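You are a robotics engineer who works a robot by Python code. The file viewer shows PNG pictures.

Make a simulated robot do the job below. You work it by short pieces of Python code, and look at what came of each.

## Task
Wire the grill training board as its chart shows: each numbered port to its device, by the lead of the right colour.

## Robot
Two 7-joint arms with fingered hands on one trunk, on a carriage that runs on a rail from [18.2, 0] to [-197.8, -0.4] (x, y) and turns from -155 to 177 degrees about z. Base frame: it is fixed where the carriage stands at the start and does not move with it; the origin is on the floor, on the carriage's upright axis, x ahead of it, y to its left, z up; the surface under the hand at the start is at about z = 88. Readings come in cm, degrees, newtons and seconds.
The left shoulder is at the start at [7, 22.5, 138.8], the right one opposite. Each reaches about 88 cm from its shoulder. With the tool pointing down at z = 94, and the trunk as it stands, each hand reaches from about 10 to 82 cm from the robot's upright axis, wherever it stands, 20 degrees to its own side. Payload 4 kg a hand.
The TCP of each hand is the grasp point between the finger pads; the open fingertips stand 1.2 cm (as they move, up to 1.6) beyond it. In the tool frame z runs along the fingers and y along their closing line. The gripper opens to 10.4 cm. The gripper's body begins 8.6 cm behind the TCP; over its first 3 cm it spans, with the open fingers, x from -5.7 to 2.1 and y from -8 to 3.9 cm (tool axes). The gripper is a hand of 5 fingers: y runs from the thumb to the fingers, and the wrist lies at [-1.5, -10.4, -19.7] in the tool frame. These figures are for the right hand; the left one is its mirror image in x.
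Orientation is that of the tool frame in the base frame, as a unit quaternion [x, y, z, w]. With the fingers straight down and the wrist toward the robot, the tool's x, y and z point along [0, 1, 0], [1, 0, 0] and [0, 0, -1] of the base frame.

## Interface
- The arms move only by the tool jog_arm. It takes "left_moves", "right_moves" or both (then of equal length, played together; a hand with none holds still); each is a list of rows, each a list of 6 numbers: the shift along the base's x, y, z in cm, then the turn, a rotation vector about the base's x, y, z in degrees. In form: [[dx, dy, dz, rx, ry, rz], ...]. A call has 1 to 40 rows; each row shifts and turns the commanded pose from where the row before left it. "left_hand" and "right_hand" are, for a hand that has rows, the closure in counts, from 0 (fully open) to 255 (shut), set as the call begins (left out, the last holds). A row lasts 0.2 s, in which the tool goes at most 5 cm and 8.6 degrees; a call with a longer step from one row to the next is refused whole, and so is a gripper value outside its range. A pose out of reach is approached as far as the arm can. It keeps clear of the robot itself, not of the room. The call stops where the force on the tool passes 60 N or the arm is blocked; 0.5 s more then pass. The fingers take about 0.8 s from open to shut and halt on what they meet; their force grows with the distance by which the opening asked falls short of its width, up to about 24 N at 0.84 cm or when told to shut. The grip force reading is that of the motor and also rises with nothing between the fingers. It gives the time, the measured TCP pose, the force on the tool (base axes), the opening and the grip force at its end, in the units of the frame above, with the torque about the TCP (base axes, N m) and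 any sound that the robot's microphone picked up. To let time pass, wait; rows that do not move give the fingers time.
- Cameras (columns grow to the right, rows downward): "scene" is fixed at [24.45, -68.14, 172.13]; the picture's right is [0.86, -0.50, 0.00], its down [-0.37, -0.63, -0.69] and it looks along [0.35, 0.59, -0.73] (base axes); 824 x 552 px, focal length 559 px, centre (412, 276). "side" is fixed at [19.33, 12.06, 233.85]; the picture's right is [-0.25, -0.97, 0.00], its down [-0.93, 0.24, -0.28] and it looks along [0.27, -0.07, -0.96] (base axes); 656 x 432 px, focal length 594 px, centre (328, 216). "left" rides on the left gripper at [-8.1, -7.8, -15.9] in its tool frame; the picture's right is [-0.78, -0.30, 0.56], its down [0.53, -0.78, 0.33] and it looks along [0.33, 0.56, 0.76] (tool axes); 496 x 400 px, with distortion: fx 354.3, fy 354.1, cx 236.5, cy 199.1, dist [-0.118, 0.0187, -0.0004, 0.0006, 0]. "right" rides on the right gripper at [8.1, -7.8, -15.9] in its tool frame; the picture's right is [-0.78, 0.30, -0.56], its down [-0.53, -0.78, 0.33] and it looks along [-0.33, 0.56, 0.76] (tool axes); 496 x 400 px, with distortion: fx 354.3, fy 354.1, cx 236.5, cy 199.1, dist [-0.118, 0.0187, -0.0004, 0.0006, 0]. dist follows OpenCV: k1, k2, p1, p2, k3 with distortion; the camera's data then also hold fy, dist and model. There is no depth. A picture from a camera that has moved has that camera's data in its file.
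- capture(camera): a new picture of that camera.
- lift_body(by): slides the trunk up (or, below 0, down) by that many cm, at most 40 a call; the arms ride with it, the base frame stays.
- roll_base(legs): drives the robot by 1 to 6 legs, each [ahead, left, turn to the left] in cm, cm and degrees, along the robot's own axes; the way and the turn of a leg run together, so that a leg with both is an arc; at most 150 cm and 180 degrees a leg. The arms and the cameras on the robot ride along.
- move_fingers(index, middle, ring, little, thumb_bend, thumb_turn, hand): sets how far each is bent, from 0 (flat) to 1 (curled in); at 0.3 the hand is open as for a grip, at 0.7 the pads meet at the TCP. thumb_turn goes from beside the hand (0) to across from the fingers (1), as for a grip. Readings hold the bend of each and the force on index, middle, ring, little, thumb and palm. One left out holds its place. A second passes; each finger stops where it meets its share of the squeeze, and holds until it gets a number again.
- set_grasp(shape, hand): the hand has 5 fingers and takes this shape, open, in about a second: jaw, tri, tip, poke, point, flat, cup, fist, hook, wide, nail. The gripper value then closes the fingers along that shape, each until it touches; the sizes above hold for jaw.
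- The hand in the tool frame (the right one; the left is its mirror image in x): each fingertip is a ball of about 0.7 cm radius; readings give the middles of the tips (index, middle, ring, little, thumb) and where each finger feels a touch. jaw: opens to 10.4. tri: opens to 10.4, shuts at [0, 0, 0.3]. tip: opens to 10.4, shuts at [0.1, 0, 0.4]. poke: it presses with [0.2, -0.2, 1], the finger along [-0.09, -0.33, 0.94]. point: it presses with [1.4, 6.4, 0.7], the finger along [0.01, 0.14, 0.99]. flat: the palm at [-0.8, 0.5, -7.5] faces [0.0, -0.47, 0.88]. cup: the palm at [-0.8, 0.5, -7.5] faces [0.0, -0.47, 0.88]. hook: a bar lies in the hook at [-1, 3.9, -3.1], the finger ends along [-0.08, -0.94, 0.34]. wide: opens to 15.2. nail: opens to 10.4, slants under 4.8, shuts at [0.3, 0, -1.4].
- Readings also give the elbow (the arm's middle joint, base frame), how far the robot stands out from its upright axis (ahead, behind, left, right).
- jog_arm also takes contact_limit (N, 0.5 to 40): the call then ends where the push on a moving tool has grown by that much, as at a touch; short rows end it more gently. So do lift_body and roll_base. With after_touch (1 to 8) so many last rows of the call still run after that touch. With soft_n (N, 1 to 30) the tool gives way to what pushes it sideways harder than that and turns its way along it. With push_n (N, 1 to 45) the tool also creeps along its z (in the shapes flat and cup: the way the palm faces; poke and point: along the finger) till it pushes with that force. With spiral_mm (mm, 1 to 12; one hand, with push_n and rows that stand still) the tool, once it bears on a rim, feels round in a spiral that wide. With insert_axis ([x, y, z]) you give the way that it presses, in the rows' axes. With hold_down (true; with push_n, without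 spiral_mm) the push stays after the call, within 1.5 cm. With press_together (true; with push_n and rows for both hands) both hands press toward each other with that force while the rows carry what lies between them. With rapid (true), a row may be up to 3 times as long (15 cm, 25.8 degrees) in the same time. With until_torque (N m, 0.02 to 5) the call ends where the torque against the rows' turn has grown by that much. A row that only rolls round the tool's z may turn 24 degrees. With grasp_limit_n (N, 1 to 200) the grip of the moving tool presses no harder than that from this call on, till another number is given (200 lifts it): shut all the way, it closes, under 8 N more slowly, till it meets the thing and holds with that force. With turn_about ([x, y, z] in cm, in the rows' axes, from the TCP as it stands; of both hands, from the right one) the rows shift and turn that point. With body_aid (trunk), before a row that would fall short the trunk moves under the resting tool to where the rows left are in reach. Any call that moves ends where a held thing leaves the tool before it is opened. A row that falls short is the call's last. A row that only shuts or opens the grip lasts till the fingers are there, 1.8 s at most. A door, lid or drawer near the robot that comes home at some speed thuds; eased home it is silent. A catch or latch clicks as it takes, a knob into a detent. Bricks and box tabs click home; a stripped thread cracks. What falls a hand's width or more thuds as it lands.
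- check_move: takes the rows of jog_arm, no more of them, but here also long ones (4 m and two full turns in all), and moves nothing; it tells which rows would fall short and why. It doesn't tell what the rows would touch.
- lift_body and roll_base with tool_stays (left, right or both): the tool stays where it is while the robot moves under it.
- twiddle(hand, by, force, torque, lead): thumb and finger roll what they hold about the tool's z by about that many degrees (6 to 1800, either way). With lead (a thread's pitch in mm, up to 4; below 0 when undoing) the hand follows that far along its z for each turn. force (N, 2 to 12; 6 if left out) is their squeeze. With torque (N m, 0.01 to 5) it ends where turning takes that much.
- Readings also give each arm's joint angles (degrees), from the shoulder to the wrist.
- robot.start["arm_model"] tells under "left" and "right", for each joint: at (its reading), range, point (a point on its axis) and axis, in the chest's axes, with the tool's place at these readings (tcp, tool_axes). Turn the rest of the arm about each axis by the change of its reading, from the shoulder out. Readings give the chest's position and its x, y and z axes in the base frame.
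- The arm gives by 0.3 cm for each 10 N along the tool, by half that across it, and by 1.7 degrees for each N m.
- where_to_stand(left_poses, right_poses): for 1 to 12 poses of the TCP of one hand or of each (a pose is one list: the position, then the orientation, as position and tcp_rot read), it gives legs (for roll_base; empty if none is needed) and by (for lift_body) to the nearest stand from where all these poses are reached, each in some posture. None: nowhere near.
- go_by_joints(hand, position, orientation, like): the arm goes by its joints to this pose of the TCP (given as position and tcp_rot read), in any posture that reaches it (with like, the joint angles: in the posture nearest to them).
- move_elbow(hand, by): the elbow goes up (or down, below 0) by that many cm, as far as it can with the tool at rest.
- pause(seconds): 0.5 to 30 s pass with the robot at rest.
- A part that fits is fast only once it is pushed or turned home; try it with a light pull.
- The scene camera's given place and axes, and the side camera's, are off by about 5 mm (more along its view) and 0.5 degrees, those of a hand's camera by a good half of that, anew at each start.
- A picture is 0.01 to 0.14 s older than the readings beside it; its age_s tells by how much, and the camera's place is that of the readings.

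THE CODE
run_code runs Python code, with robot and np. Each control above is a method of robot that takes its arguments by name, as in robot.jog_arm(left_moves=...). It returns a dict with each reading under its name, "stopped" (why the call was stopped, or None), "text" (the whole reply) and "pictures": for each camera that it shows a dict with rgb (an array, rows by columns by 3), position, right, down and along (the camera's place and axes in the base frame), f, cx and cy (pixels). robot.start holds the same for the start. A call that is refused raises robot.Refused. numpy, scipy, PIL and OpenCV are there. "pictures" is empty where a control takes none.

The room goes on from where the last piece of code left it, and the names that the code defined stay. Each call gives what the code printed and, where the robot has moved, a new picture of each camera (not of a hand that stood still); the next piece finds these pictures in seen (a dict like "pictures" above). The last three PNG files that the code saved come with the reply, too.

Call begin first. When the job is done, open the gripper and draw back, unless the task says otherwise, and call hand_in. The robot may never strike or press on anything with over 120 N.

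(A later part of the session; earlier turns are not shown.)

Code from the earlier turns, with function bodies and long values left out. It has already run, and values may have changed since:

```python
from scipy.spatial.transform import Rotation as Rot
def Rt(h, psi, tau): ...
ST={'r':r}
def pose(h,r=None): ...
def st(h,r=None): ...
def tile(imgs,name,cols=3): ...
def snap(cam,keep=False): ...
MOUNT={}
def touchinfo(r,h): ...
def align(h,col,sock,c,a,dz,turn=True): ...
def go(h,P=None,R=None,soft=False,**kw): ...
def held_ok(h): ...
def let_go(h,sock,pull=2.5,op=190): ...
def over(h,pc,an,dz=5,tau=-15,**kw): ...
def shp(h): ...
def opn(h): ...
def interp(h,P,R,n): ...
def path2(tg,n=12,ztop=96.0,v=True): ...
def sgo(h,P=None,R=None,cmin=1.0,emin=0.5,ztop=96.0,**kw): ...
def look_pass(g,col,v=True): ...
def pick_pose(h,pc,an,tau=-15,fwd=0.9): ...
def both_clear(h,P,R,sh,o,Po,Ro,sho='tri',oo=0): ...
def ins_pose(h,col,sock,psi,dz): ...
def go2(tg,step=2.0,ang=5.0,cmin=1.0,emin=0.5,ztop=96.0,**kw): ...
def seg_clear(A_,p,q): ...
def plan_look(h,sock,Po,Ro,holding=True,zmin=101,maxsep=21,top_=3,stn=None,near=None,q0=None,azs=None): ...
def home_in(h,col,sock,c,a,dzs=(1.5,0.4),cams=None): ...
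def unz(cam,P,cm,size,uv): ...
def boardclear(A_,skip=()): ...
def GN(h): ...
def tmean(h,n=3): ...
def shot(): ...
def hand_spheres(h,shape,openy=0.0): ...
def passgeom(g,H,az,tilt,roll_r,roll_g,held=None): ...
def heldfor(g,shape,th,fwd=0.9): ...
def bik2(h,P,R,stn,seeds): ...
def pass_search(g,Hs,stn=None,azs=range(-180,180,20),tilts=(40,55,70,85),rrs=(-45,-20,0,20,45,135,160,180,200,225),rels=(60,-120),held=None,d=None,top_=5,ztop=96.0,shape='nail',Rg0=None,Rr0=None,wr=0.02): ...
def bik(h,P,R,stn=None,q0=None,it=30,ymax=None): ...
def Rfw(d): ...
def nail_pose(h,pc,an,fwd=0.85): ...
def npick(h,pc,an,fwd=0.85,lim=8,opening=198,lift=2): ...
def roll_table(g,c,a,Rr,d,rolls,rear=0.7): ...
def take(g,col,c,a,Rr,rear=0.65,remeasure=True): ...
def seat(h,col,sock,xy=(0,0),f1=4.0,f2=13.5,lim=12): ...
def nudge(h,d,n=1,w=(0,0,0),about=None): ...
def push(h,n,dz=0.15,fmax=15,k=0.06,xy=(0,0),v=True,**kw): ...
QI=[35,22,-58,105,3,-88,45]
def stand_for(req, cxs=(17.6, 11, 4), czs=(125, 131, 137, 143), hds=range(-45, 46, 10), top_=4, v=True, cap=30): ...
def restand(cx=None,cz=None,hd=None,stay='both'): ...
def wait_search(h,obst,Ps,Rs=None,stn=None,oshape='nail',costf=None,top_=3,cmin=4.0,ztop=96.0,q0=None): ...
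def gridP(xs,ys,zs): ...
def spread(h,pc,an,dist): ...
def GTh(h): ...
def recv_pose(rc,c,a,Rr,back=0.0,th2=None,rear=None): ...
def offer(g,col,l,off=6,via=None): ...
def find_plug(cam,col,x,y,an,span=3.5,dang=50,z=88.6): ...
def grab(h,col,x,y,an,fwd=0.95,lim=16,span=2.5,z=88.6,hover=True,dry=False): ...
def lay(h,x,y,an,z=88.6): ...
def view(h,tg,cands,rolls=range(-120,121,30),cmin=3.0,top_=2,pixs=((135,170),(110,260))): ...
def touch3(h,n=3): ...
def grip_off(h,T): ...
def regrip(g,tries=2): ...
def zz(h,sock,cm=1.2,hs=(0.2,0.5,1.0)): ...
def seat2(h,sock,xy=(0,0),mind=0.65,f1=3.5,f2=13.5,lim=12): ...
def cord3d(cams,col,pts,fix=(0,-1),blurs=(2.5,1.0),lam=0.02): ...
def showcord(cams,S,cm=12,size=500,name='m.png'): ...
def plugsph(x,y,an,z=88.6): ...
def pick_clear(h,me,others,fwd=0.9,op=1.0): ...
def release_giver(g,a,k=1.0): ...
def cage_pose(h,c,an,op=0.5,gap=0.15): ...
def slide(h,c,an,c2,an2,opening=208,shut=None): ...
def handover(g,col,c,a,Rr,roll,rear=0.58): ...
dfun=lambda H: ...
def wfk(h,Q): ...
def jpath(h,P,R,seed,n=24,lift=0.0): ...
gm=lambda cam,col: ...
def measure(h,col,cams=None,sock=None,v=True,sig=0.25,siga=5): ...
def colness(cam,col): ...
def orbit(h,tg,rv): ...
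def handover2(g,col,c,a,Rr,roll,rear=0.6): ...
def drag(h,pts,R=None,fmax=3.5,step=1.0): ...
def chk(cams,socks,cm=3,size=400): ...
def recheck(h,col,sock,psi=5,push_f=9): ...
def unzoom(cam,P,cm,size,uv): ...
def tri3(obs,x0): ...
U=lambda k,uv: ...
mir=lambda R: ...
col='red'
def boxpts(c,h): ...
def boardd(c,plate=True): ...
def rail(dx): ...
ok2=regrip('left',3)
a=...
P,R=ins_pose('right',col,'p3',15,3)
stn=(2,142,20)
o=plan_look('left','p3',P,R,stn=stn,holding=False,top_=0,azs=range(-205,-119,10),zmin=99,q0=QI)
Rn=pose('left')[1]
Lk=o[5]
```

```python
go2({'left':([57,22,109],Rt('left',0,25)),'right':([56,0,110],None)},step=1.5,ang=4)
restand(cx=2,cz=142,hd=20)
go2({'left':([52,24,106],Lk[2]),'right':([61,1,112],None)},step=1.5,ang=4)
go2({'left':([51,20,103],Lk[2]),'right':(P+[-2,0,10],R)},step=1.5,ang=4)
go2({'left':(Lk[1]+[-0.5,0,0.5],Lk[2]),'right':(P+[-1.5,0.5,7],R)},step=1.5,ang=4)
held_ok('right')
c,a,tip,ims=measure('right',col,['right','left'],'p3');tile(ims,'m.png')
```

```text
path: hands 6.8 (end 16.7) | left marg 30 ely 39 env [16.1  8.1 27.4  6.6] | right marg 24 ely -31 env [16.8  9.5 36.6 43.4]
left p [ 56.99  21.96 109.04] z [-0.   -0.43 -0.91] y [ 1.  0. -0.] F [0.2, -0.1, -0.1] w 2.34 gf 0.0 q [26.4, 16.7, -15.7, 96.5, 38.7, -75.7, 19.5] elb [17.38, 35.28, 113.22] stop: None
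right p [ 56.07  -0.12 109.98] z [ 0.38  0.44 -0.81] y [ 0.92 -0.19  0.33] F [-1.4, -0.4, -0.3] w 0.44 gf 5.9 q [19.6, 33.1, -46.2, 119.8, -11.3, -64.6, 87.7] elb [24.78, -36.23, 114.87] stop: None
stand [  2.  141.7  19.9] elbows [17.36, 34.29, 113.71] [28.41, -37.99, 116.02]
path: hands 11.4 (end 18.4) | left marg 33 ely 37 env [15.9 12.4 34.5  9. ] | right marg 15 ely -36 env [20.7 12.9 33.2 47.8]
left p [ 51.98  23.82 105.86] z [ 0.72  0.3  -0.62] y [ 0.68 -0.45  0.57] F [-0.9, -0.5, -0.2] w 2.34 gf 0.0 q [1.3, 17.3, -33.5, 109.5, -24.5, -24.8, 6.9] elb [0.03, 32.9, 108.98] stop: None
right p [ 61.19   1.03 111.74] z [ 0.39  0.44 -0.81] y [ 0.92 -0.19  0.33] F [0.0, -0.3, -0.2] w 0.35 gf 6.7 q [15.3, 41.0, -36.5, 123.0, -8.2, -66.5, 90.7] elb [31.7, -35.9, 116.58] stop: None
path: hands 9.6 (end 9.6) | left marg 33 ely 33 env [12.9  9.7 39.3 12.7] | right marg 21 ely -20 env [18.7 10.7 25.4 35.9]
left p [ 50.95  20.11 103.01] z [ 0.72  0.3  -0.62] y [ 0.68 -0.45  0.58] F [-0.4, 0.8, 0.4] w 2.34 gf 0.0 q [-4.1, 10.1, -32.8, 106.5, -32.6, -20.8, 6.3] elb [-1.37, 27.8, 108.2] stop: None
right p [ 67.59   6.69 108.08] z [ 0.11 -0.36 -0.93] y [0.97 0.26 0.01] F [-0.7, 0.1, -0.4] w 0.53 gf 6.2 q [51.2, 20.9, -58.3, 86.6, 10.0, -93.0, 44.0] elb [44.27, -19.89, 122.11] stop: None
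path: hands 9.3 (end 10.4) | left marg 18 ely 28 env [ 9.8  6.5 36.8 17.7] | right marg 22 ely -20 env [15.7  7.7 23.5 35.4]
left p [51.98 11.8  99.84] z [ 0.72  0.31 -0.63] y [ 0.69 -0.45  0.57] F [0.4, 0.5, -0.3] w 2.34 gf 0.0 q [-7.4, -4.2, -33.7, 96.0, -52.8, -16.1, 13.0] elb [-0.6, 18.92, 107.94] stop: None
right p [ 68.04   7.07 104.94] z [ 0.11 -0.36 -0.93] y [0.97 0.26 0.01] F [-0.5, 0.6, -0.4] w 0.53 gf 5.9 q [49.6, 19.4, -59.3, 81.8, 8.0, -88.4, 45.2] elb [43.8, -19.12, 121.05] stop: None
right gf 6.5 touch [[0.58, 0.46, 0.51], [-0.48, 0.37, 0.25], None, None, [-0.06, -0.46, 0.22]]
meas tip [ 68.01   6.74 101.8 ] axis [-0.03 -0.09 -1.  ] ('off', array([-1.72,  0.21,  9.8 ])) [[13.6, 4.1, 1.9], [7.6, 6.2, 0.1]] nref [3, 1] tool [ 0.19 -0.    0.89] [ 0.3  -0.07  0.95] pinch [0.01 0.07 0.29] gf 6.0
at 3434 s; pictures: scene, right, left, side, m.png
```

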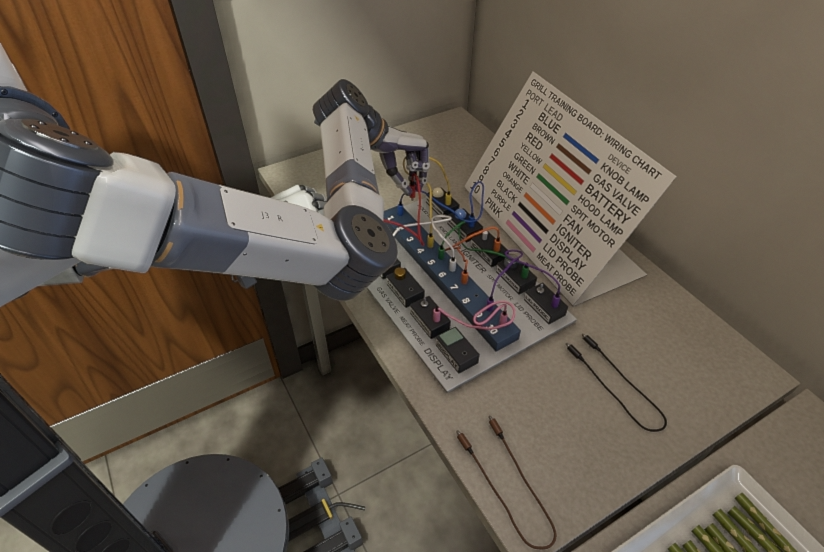

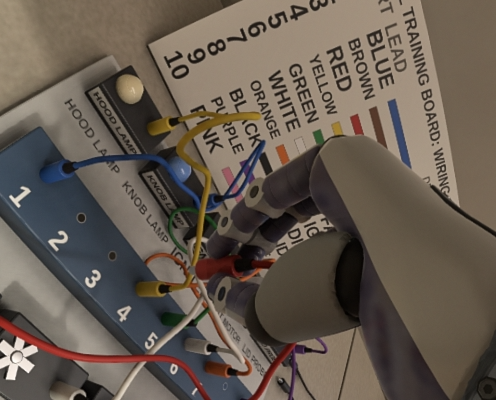

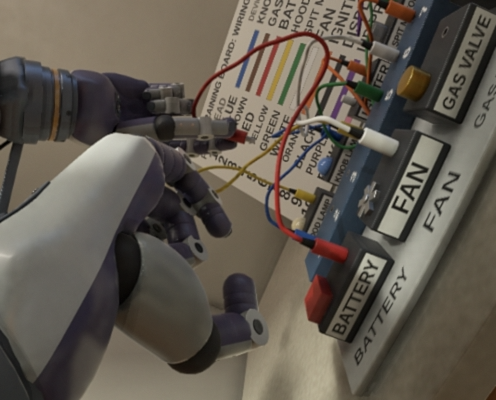

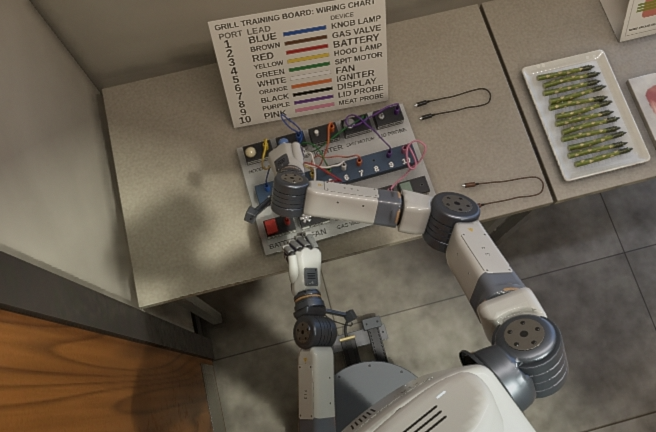

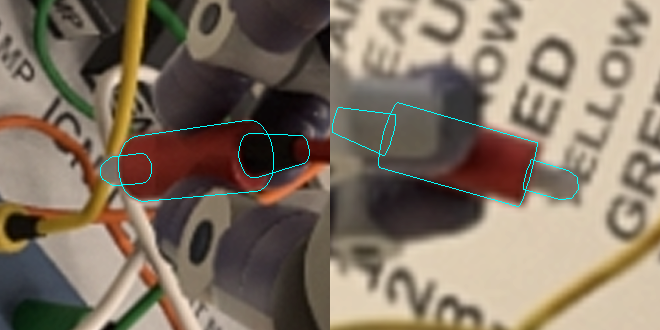

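```python
import time, inspect
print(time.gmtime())
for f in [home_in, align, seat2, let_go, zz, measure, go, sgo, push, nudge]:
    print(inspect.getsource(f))
print(st())
```

```text
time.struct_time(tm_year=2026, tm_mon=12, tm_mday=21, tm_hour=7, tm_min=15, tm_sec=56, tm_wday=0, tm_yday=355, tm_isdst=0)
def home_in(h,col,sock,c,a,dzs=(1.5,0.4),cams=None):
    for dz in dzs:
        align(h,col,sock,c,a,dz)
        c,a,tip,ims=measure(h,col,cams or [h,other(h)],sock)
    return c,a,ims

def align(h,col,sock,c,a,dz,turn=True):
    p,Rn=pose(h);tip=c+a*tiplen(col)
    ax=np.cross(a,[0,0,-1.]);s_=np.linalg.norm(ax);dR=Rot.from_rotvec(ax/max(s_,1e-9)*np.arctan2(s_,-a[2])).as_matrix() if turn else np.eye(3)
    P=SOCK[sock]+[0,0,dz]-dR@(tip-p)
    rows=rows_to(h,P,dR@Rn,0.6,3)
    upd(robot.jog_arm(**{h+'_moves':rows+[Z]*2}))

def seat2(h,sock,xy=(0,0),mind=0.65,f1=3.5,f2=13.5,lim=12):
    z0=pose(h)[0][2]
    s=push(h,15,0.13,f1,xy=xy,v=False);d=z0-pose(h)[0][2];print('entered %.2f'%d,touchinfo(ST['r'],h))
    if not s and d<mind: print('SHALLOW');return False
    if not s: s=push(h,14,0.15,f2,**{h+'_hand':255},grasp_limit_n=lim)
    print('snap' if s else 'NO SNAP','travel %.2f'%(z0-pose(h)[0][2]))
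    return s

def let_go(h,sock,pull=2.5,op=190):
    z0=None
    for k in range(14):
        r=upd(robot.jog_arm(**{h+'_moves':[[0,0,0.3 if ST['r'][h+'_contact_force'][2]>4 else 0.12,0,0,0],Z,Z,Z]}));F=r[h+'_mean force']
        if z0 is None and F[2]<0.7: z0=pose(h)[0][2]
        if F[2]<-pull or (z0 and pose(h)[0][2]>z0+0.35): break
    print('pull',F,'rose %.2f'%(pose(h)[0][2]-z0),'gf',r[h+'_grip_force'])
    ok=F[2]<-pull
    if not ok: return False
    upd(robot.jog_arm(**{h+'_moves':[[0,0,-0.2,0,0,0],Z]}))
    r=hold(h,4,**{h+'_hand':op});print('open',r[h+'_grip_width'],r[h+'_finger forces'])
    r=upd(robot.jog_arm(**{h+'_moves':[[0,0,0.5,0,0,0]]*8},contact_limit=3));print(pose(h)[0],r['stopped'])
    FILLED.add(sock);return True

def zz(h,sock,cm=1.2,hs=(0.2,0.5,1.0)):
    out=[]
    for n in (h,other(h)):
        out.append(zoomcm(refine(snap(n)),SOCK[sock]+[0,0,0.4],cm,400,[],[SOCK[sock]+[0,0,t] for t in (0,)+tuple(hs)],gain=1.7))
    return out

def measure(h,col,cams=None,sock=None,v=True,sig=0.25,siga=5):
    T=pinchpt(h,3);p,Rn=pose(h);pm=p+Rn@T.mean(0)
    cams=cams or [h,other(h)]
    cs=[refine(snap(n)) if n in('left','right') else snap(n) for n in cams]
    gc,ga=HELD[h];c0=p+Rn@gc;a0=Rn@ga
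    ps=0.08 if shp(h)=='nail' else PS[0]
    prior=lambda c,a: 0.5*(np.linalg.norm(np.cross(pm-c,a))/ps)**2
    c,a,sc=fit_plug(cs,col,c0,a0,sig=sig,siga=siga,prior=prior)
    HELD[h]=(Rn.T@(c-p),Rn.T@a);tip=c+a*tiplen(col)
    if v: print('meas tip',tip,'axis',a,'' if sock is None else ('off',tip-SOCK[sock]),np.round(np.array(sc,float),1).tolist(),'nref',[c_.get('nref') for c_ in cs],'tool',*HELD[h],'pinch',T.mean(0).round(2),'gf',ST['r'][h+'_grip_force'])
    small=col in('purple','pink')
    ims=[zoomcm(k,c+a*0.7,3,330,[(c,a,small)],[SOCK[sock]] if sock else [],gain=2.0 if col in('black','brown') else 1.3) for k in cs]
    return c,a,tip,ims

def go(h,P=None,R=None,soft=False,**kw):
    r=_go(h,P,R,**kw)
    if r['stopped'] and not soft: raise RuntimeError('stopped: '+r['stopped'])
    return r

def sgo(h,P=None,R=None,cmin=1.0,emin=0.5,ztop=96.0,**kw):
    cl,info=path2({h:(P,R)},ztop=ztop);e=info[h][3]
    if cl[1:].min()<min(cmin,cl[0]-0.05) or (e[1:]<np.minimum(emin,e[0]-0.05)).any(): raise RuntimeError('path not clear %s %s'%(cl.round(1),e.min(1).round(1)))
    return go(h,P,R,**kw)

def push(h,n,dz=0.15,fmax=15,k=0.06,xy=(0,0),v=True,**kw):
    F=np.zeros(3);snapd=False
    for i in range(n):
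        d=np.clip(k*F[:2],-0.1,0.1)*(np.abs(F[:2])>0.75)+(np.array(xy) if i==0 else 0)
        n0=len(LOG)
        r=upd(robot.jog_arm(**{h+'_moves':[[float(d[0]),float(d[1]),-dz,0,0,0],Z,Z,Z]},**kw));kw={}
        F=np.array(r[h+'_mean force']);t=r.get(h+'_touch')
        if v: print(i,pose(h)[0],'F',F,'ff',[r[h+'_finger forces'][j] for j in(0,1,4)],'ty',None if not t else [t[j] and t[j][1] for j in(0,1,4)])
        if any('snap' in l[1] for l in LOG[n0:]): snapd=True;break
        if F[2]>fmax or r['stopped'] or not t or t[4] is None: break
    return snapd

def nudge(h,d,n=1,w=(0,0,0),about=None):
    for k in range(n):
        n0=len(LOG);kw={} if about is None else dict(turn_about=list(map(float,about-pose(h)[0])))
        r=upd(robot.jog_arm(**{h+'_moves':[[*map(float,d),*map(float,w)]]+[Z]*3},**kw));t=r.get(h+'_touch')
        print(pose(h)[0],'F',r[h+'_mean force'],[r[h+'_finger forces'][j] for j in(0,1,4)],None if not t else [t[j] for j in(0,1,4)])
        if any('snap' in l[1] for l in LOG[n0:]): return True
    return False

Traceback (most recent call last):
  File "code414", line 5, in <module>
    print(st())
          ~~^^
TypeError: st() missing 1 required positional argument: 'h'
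at 3434 s; pictures: none, as the robot has not moved
```

```python
from PIL import Image
for n in ('left','right','side'):
    Image.fromarray(snap(n)['rgb']).resize((992,800) if n!='side' else (1312,864)).save(n+'.png')
```

```text
at 3434 s; pictures: left.png, right.png, side.png
```

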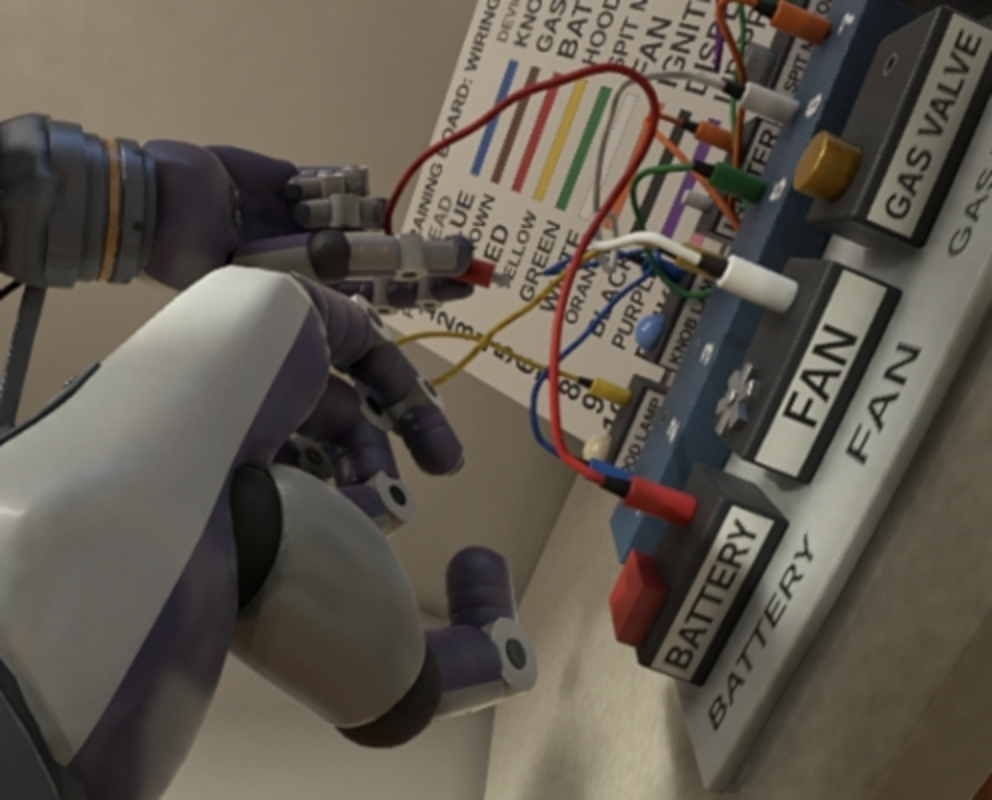

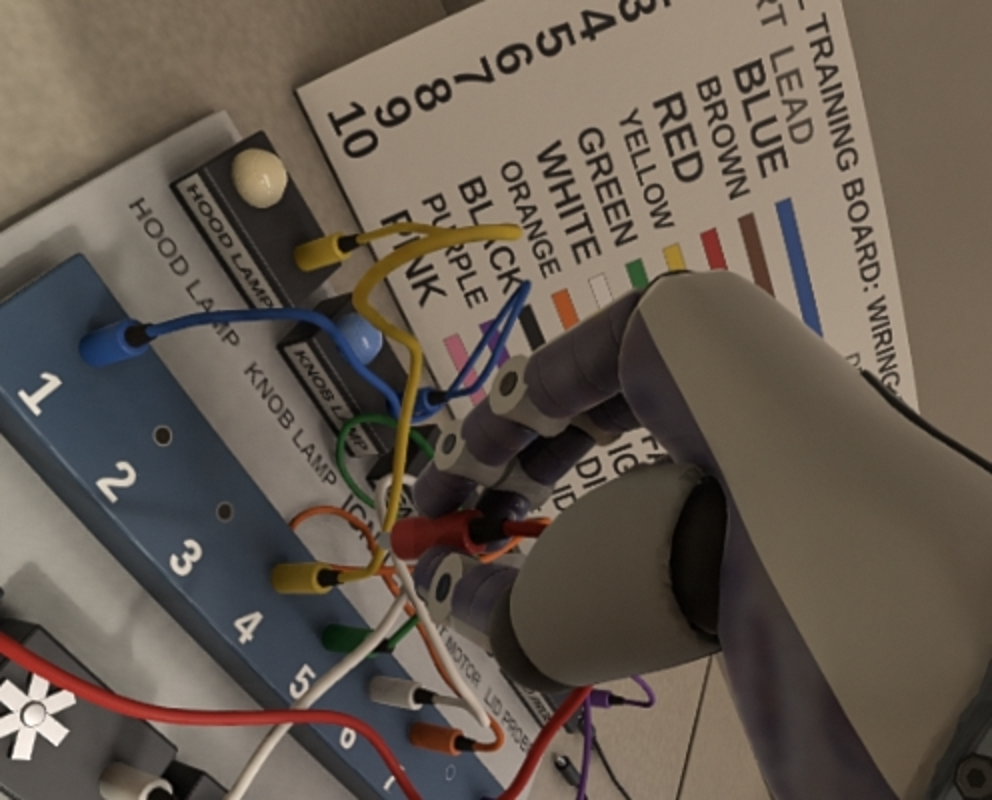

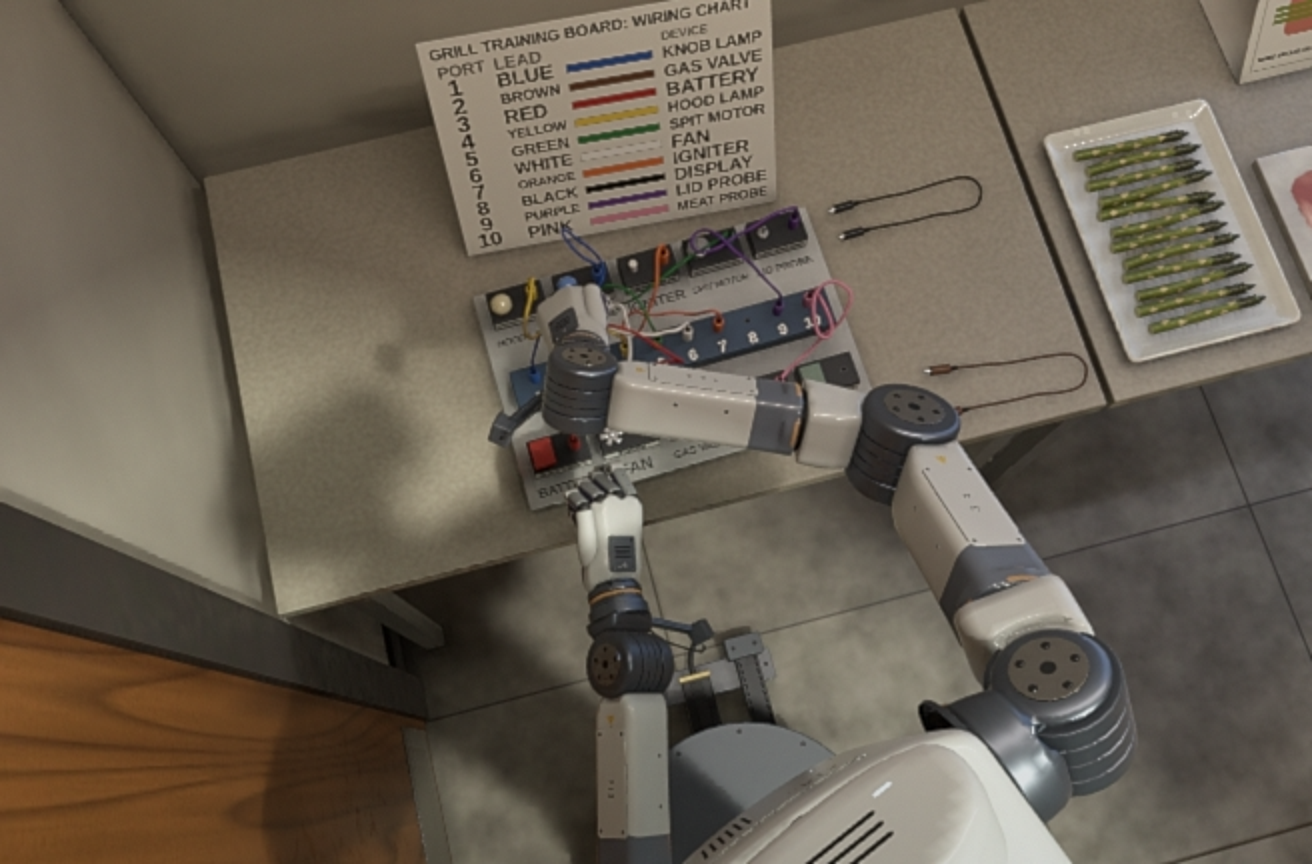

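```python
p,Rn=pose('right')
go('right',p+[0.3,0.2,-5.0],Rn,step=0.8,contact_limit=3)
c,a,tip,ims=measure('right',col,['right','left'],'p3')
tile(ims,'m.png',2)
for n in ('left','right'):
    Image.fromarray(snap(n)['rgb']).resize((992,800)).save(n+'.png')
```

```text
right p [68.46  7.47 99.92] z [ 0.11 -0.36 -0.93] y [0.97 0.26 0.01] F [0.8, 0.5, 0.3] w 0.53 gf 6.1 q [46.8, 17.4, -60.5, 75.2, 5.1, -81.9, 47.1] elb [42.46, -18.44, 119.77] stop: None
meas tip [68.3   6.87 96.84] axis [-0.04 -0.09 -1.  ] ('off', array([-1.44,  0.34,  4.84])) [[13.9, 6.5, 2.1], [6.4, 5.2, 0.1]] nref [2, 1] tool [ 0.09 -0.05  0.98] [ 0.31 -0.07  0.95] pinch [-0.04  0.1   0.3 ] gf 6.0
at 3438 s; pictures: scene, right, side, m.png, left.png, right.png
```

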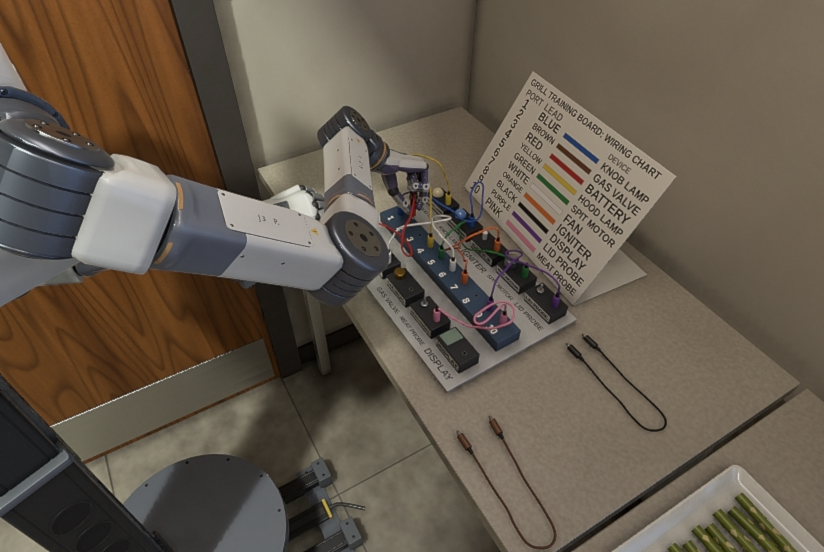

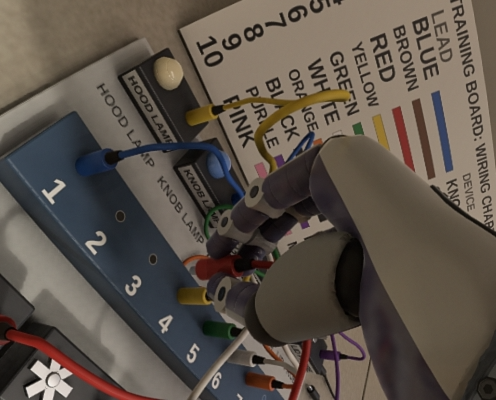

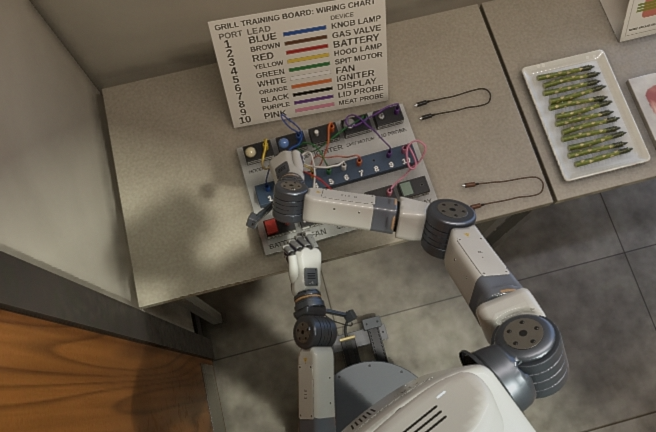

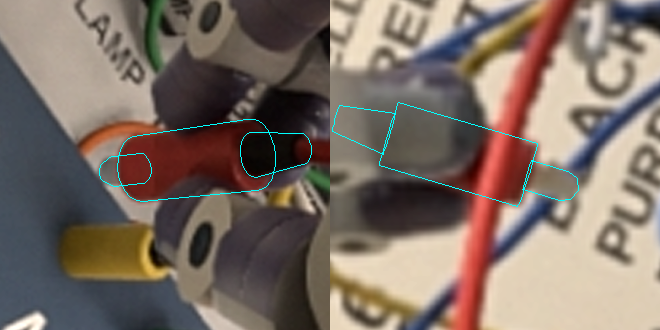

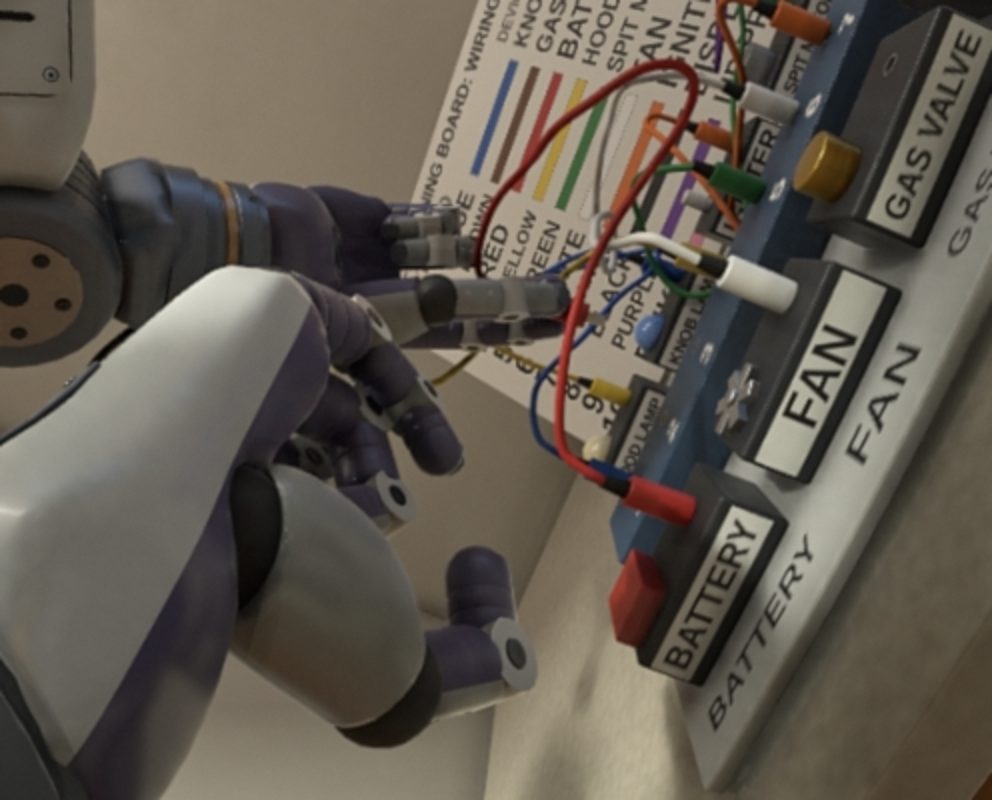

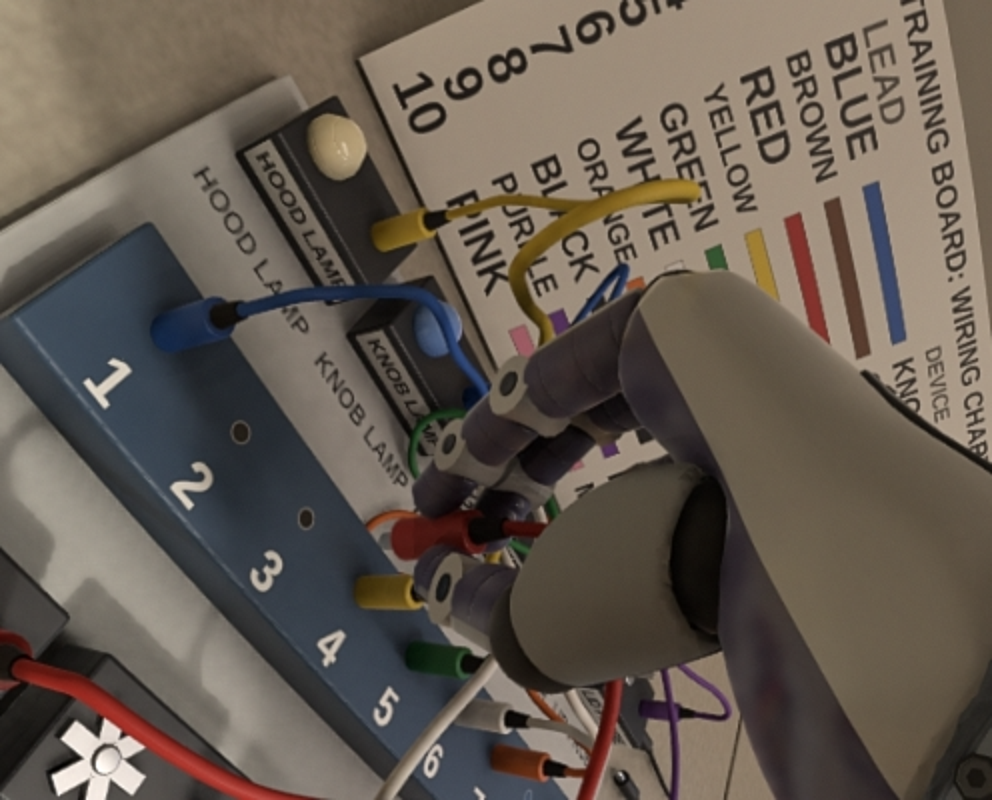

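```python
c,a,ims=home_in('right',col,'p3',c,a,dzs=(2.5,1.3,0.45))
tile(ims+zz('right','p3'),'m.png',2)
st('right');print(touchinfo(ST['r'],'right'))
```

```text
meas tip [69.86  6.42 94.57] axis [ 0.08 -0.05 -1.  ] ('off', array([ 0.12, -0.11,  2.57])) [[15.2, 5.1, 1.9], [10.7, 6.0, -0.0]] nref [2, 1] tool [ 0.17 -0.14  0.94] [ 0.24 -0.    0.97] pinch [ 0.   -0.02  0.3 ] gf 4.3
meas tip [69.75  6.6  93.29] axis [-0.02  0.01 -1.  ] ('off', array([0.01, 0.07, 1.29])) [[15.6, 2.3, 1.7], [5.2, 6.8, 0.0]] nref [2, 1] tool [ 0.13 -0.05  0.98] [ 0.26 -0.03  0.97] pinch [-0.01 -0.03  0.26] gf 4.0
meas tip [69.67  6.54 92.45] axis [-0.03  0.03 -1.  ] ('off', array([-0.07,  0.01,  0.45])) [[15.2, 4.0, 1.5], [7.2, 5.3, -0.1]] nref [1, 1] tool [ 0.07 -0.17  1.02] [ 0.29 -0.05  0.96] pinch [ 0.04 -0.07  0.31] gf 4.3
right p [69.83  6.71 95.7 ] z [ 0.09 -0.25 -0.97] y [0.97 0.25 0.02] F [-1.1, 0.4, 0.4] w 0.42 gf 4.3 q [44.1, 19.0, -59.3, 70.2, 7.0, -70.2, 50.3] elb [41.65, -19.38, 118.78] stop: None
{'right_mean force': [-0.78, 0.29, -0.04], 'right_finger forces': [3.1, 3.1, 0.0, 0.0, 4.0, 0.0], 'right_touch': [[0.58, 0.57, 0.48], [-0.39, 0.38, 0.33], None, None, [0.05, -0.69, 0.35]]}
at 3444 s; pictures: scene, right, side, m.png
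```

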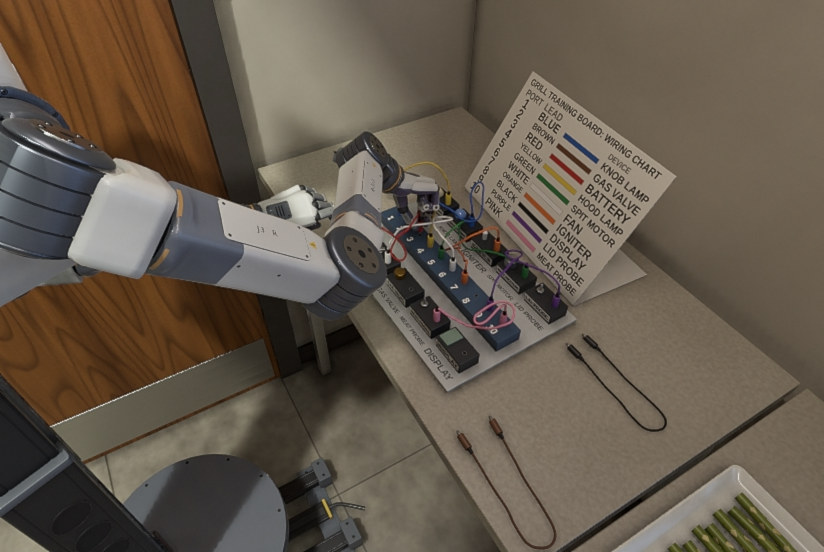

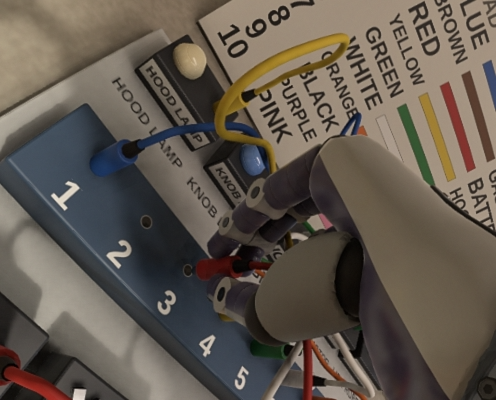

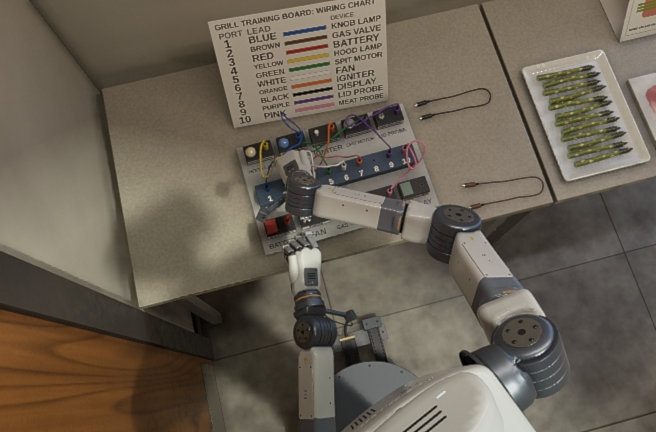

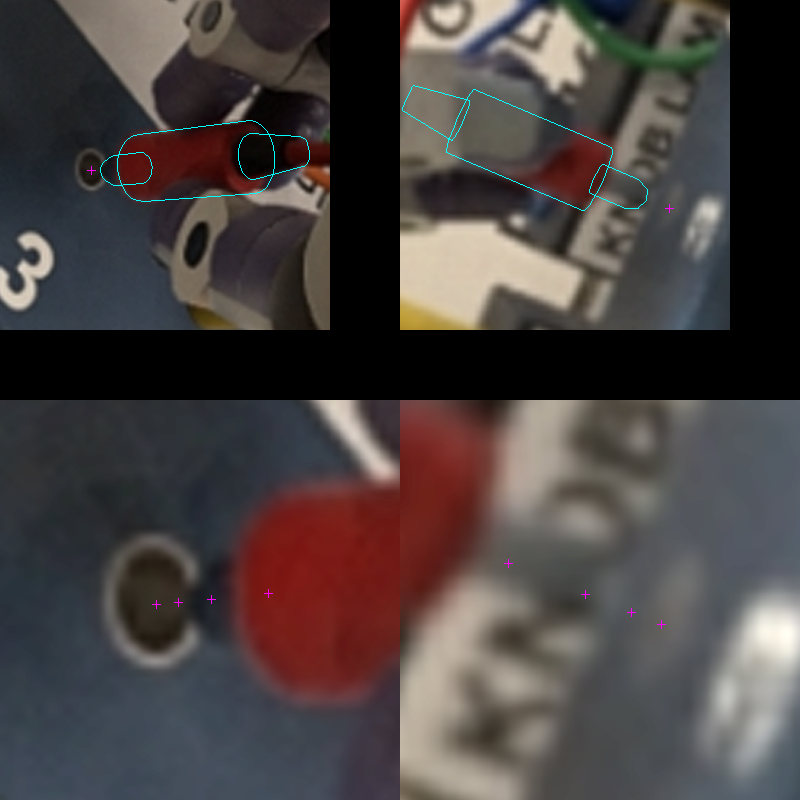

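```python
s=seat2('right','p3',mind=0.65,f2=14.5)
tile(zz('right','p3',cm=2.5),'m.png',2)
```

```text
entered 0.87 {'right_mean force': [-0.24, 0.57, 4.41], 'right_finger forces': [4.1, 3.2, 0.0, 0.1, 6.5, 0.0], 'right_touch': [[0.45, 0.47, 0.54], [-0.47, 0.42, 0.29], None, None, [0.04, -0.58, 0.31]]}
0 [69.64  6.74 94.79] F [-0.29  0.39  5.13] ff [6.5, 6.6, 11.9] ty [0.55, 0.27, -0.68]
1 [69.68  6.75 94.69] F [-0.11  0.17  5.97] ff [6.4, 6.8, 12.1] ty [0.55, 0.34, -0.58]
2 [69.71  6.72 94.65] F [-0.46  0.22  7.8 ] ff [6.7, 6.9, 12.4] ty [0.52, 0.31, -0.55]
3 [69.73  6.79 94.56] F [-0.39  0.4   8.84] ff [6.7, 7.3, 12.4] ty [0.54, 0.26, -0.63]
4 [69.82  6.86 94.55] F [-0.51  0.33 10.06] ff [6.7, 7.5, 13.0] ty [0.48, 0.31, -0.59]
5 [69.76  6.83 94.43] F [-1.25  0.2  11.69] ff [6.4, 7.8, 13.3] ty [0.53, 0.29, -0.56]
  >> heard: snap
6 [69.7   6.75 94.15] F [-0.4  -0.15 10.13] ff [6.6, 8.0, 13.1] ty [0.5, 0.31, -0.59]
snap travel 1.55
at 3458 s; pictures: scene, right, side, m.png
```

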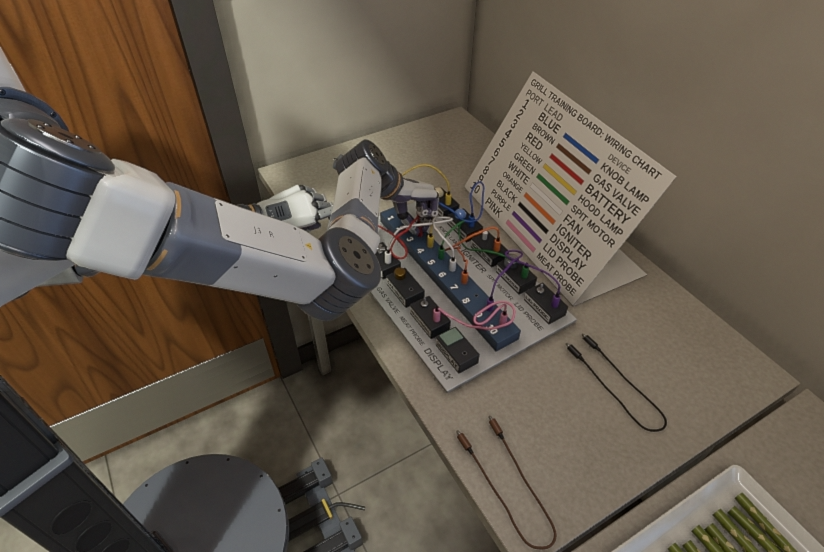

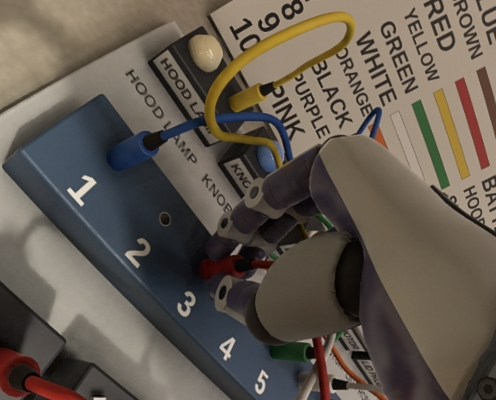

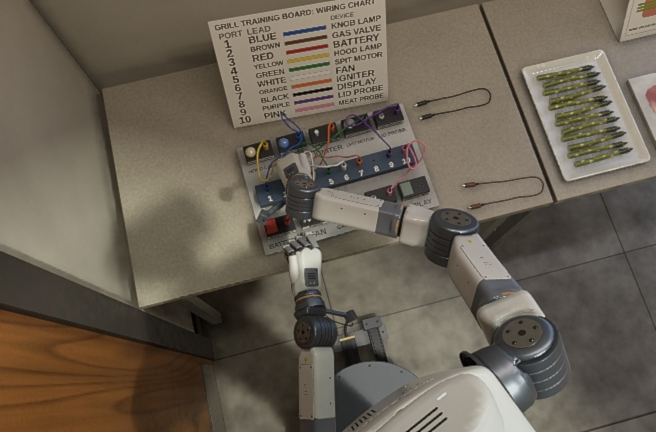

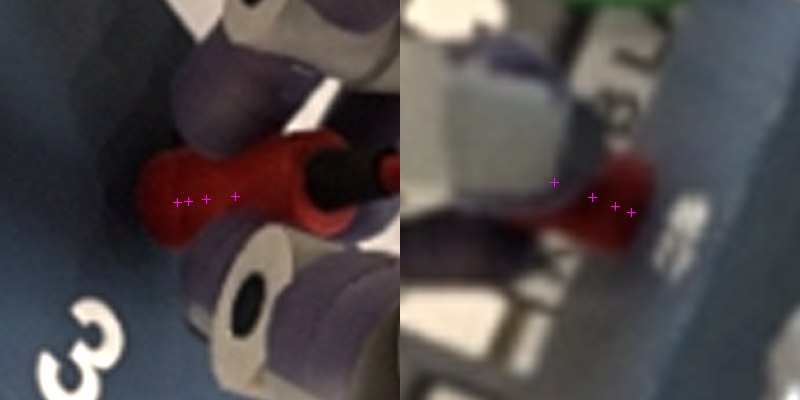

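```python
print(let_go('right','p3'))
for n in ('left','right'):
    Image.fromarray(snap(n)['rgb']).resize((992,800)).save(n+'.png')
```

```text
pull [-0.51, 0.87, -3.73] rose -0.02 gf 12.5
open 2.71 [0.0, 0.0, 0.0, 0.0, 0.1, 0.0]
[69.62  6.69 98.32] None
True
at 3468 s; pictures: scene, right, side, left.png, right.png
```

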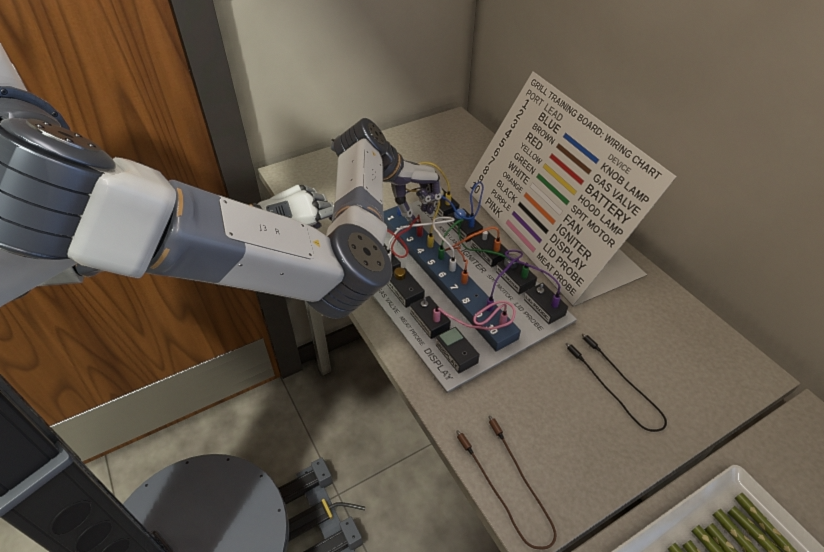

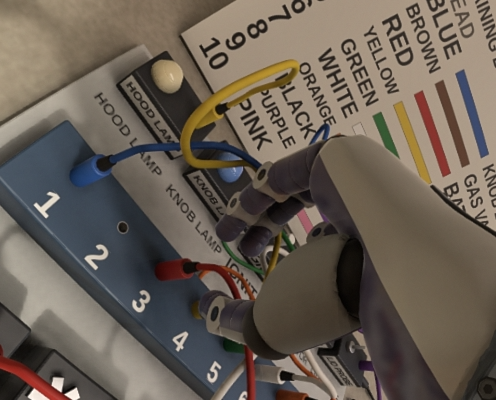

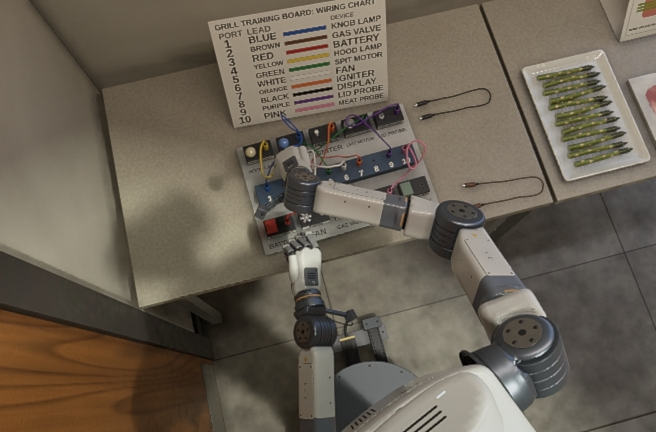

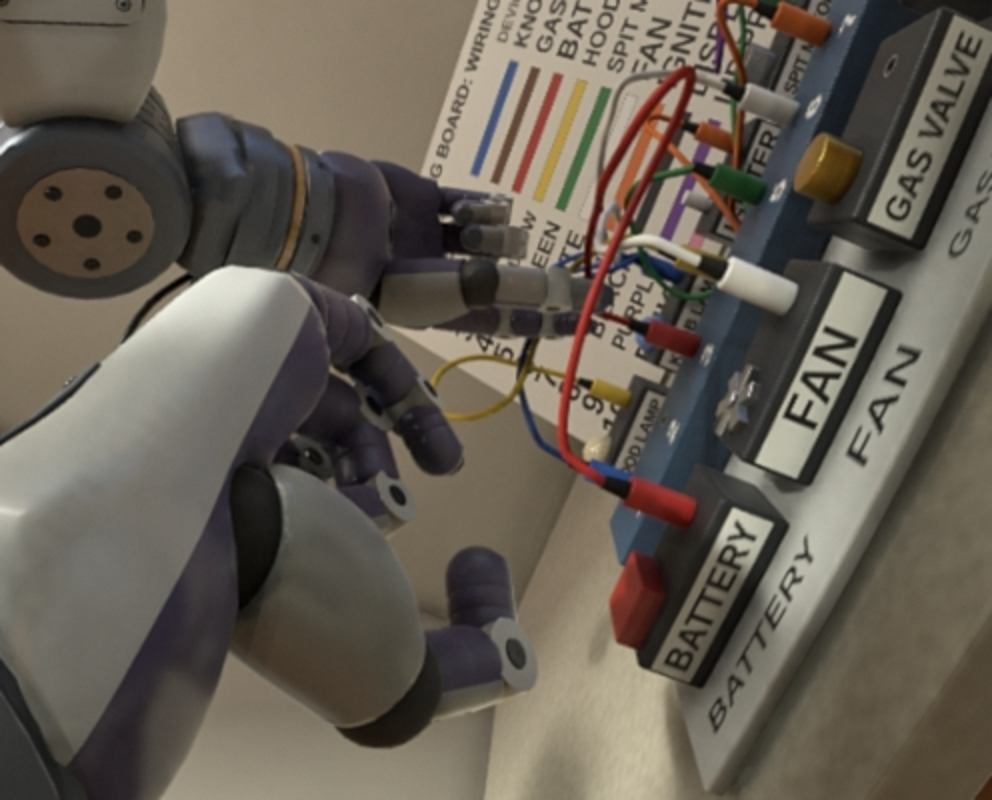

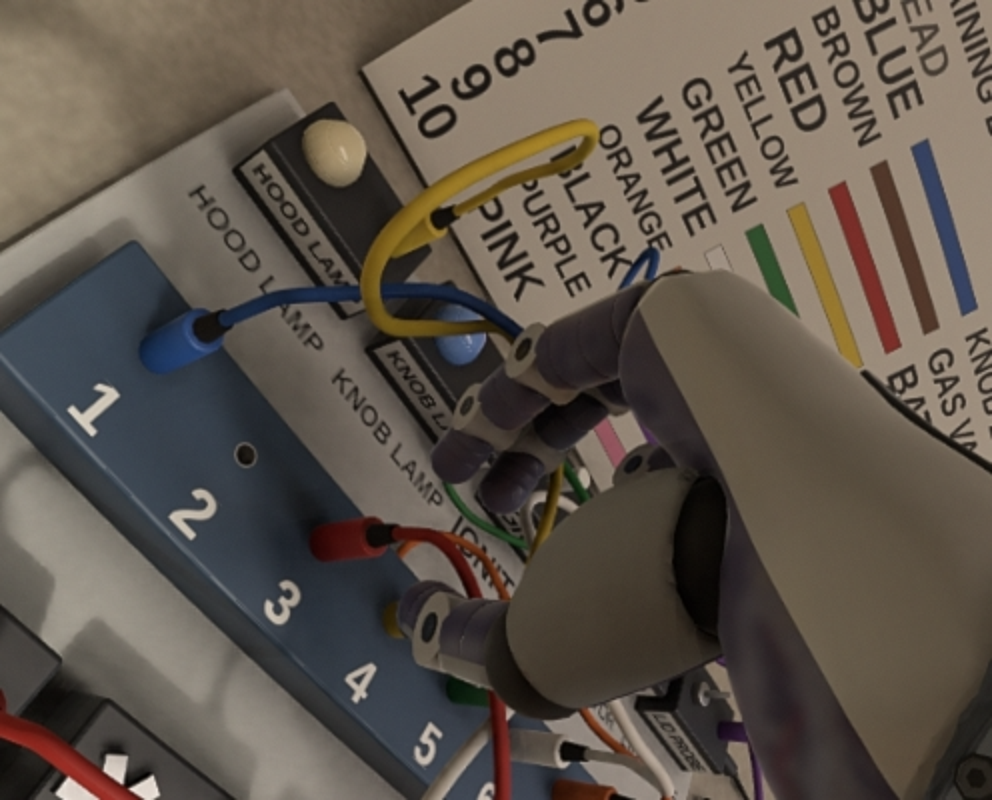

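```python
p,Rn=pose('right')
go('right',p+[-0.8,0.5,4.0],Rn,step=0.7,contact_limit=3)
go('right',p+[-2.0,0.5,11.0],Rn,step=1.0,contact_limit=3)
for n in ('left','right'):
    Image.fromarray(snap(n)['rgb']).resize((992,800)).save(n+'.png')
```

```text
right p [ 68.96   7.08 102.3 ] z [ 0.09 -0.24 -0.97] y [0.97 0.25 0.02] F [-0.1, -0.5, -0.4] w 2.63 gf 0.1 q [46.8, 21.1, -57.2, 80.3, 10.0, -80.1, 47.9] elb [42.85, -20.4, 120.17] stop: None
right p [ 67.38   7.21 109.35] z [ 0.09 -0.24 -0.97] y [0.97 0.25 0.02] F [0.6, -0.4, -1.0] w 2.63 gf 0.0 q [50.5, 22.9, -55.2, 89.7, 13.7, -90.5, 46.3] elb [43.93, -21.03, 122.27] stop: None
at 3473 s; pictures: scene, right, side, left.png, right.png
```

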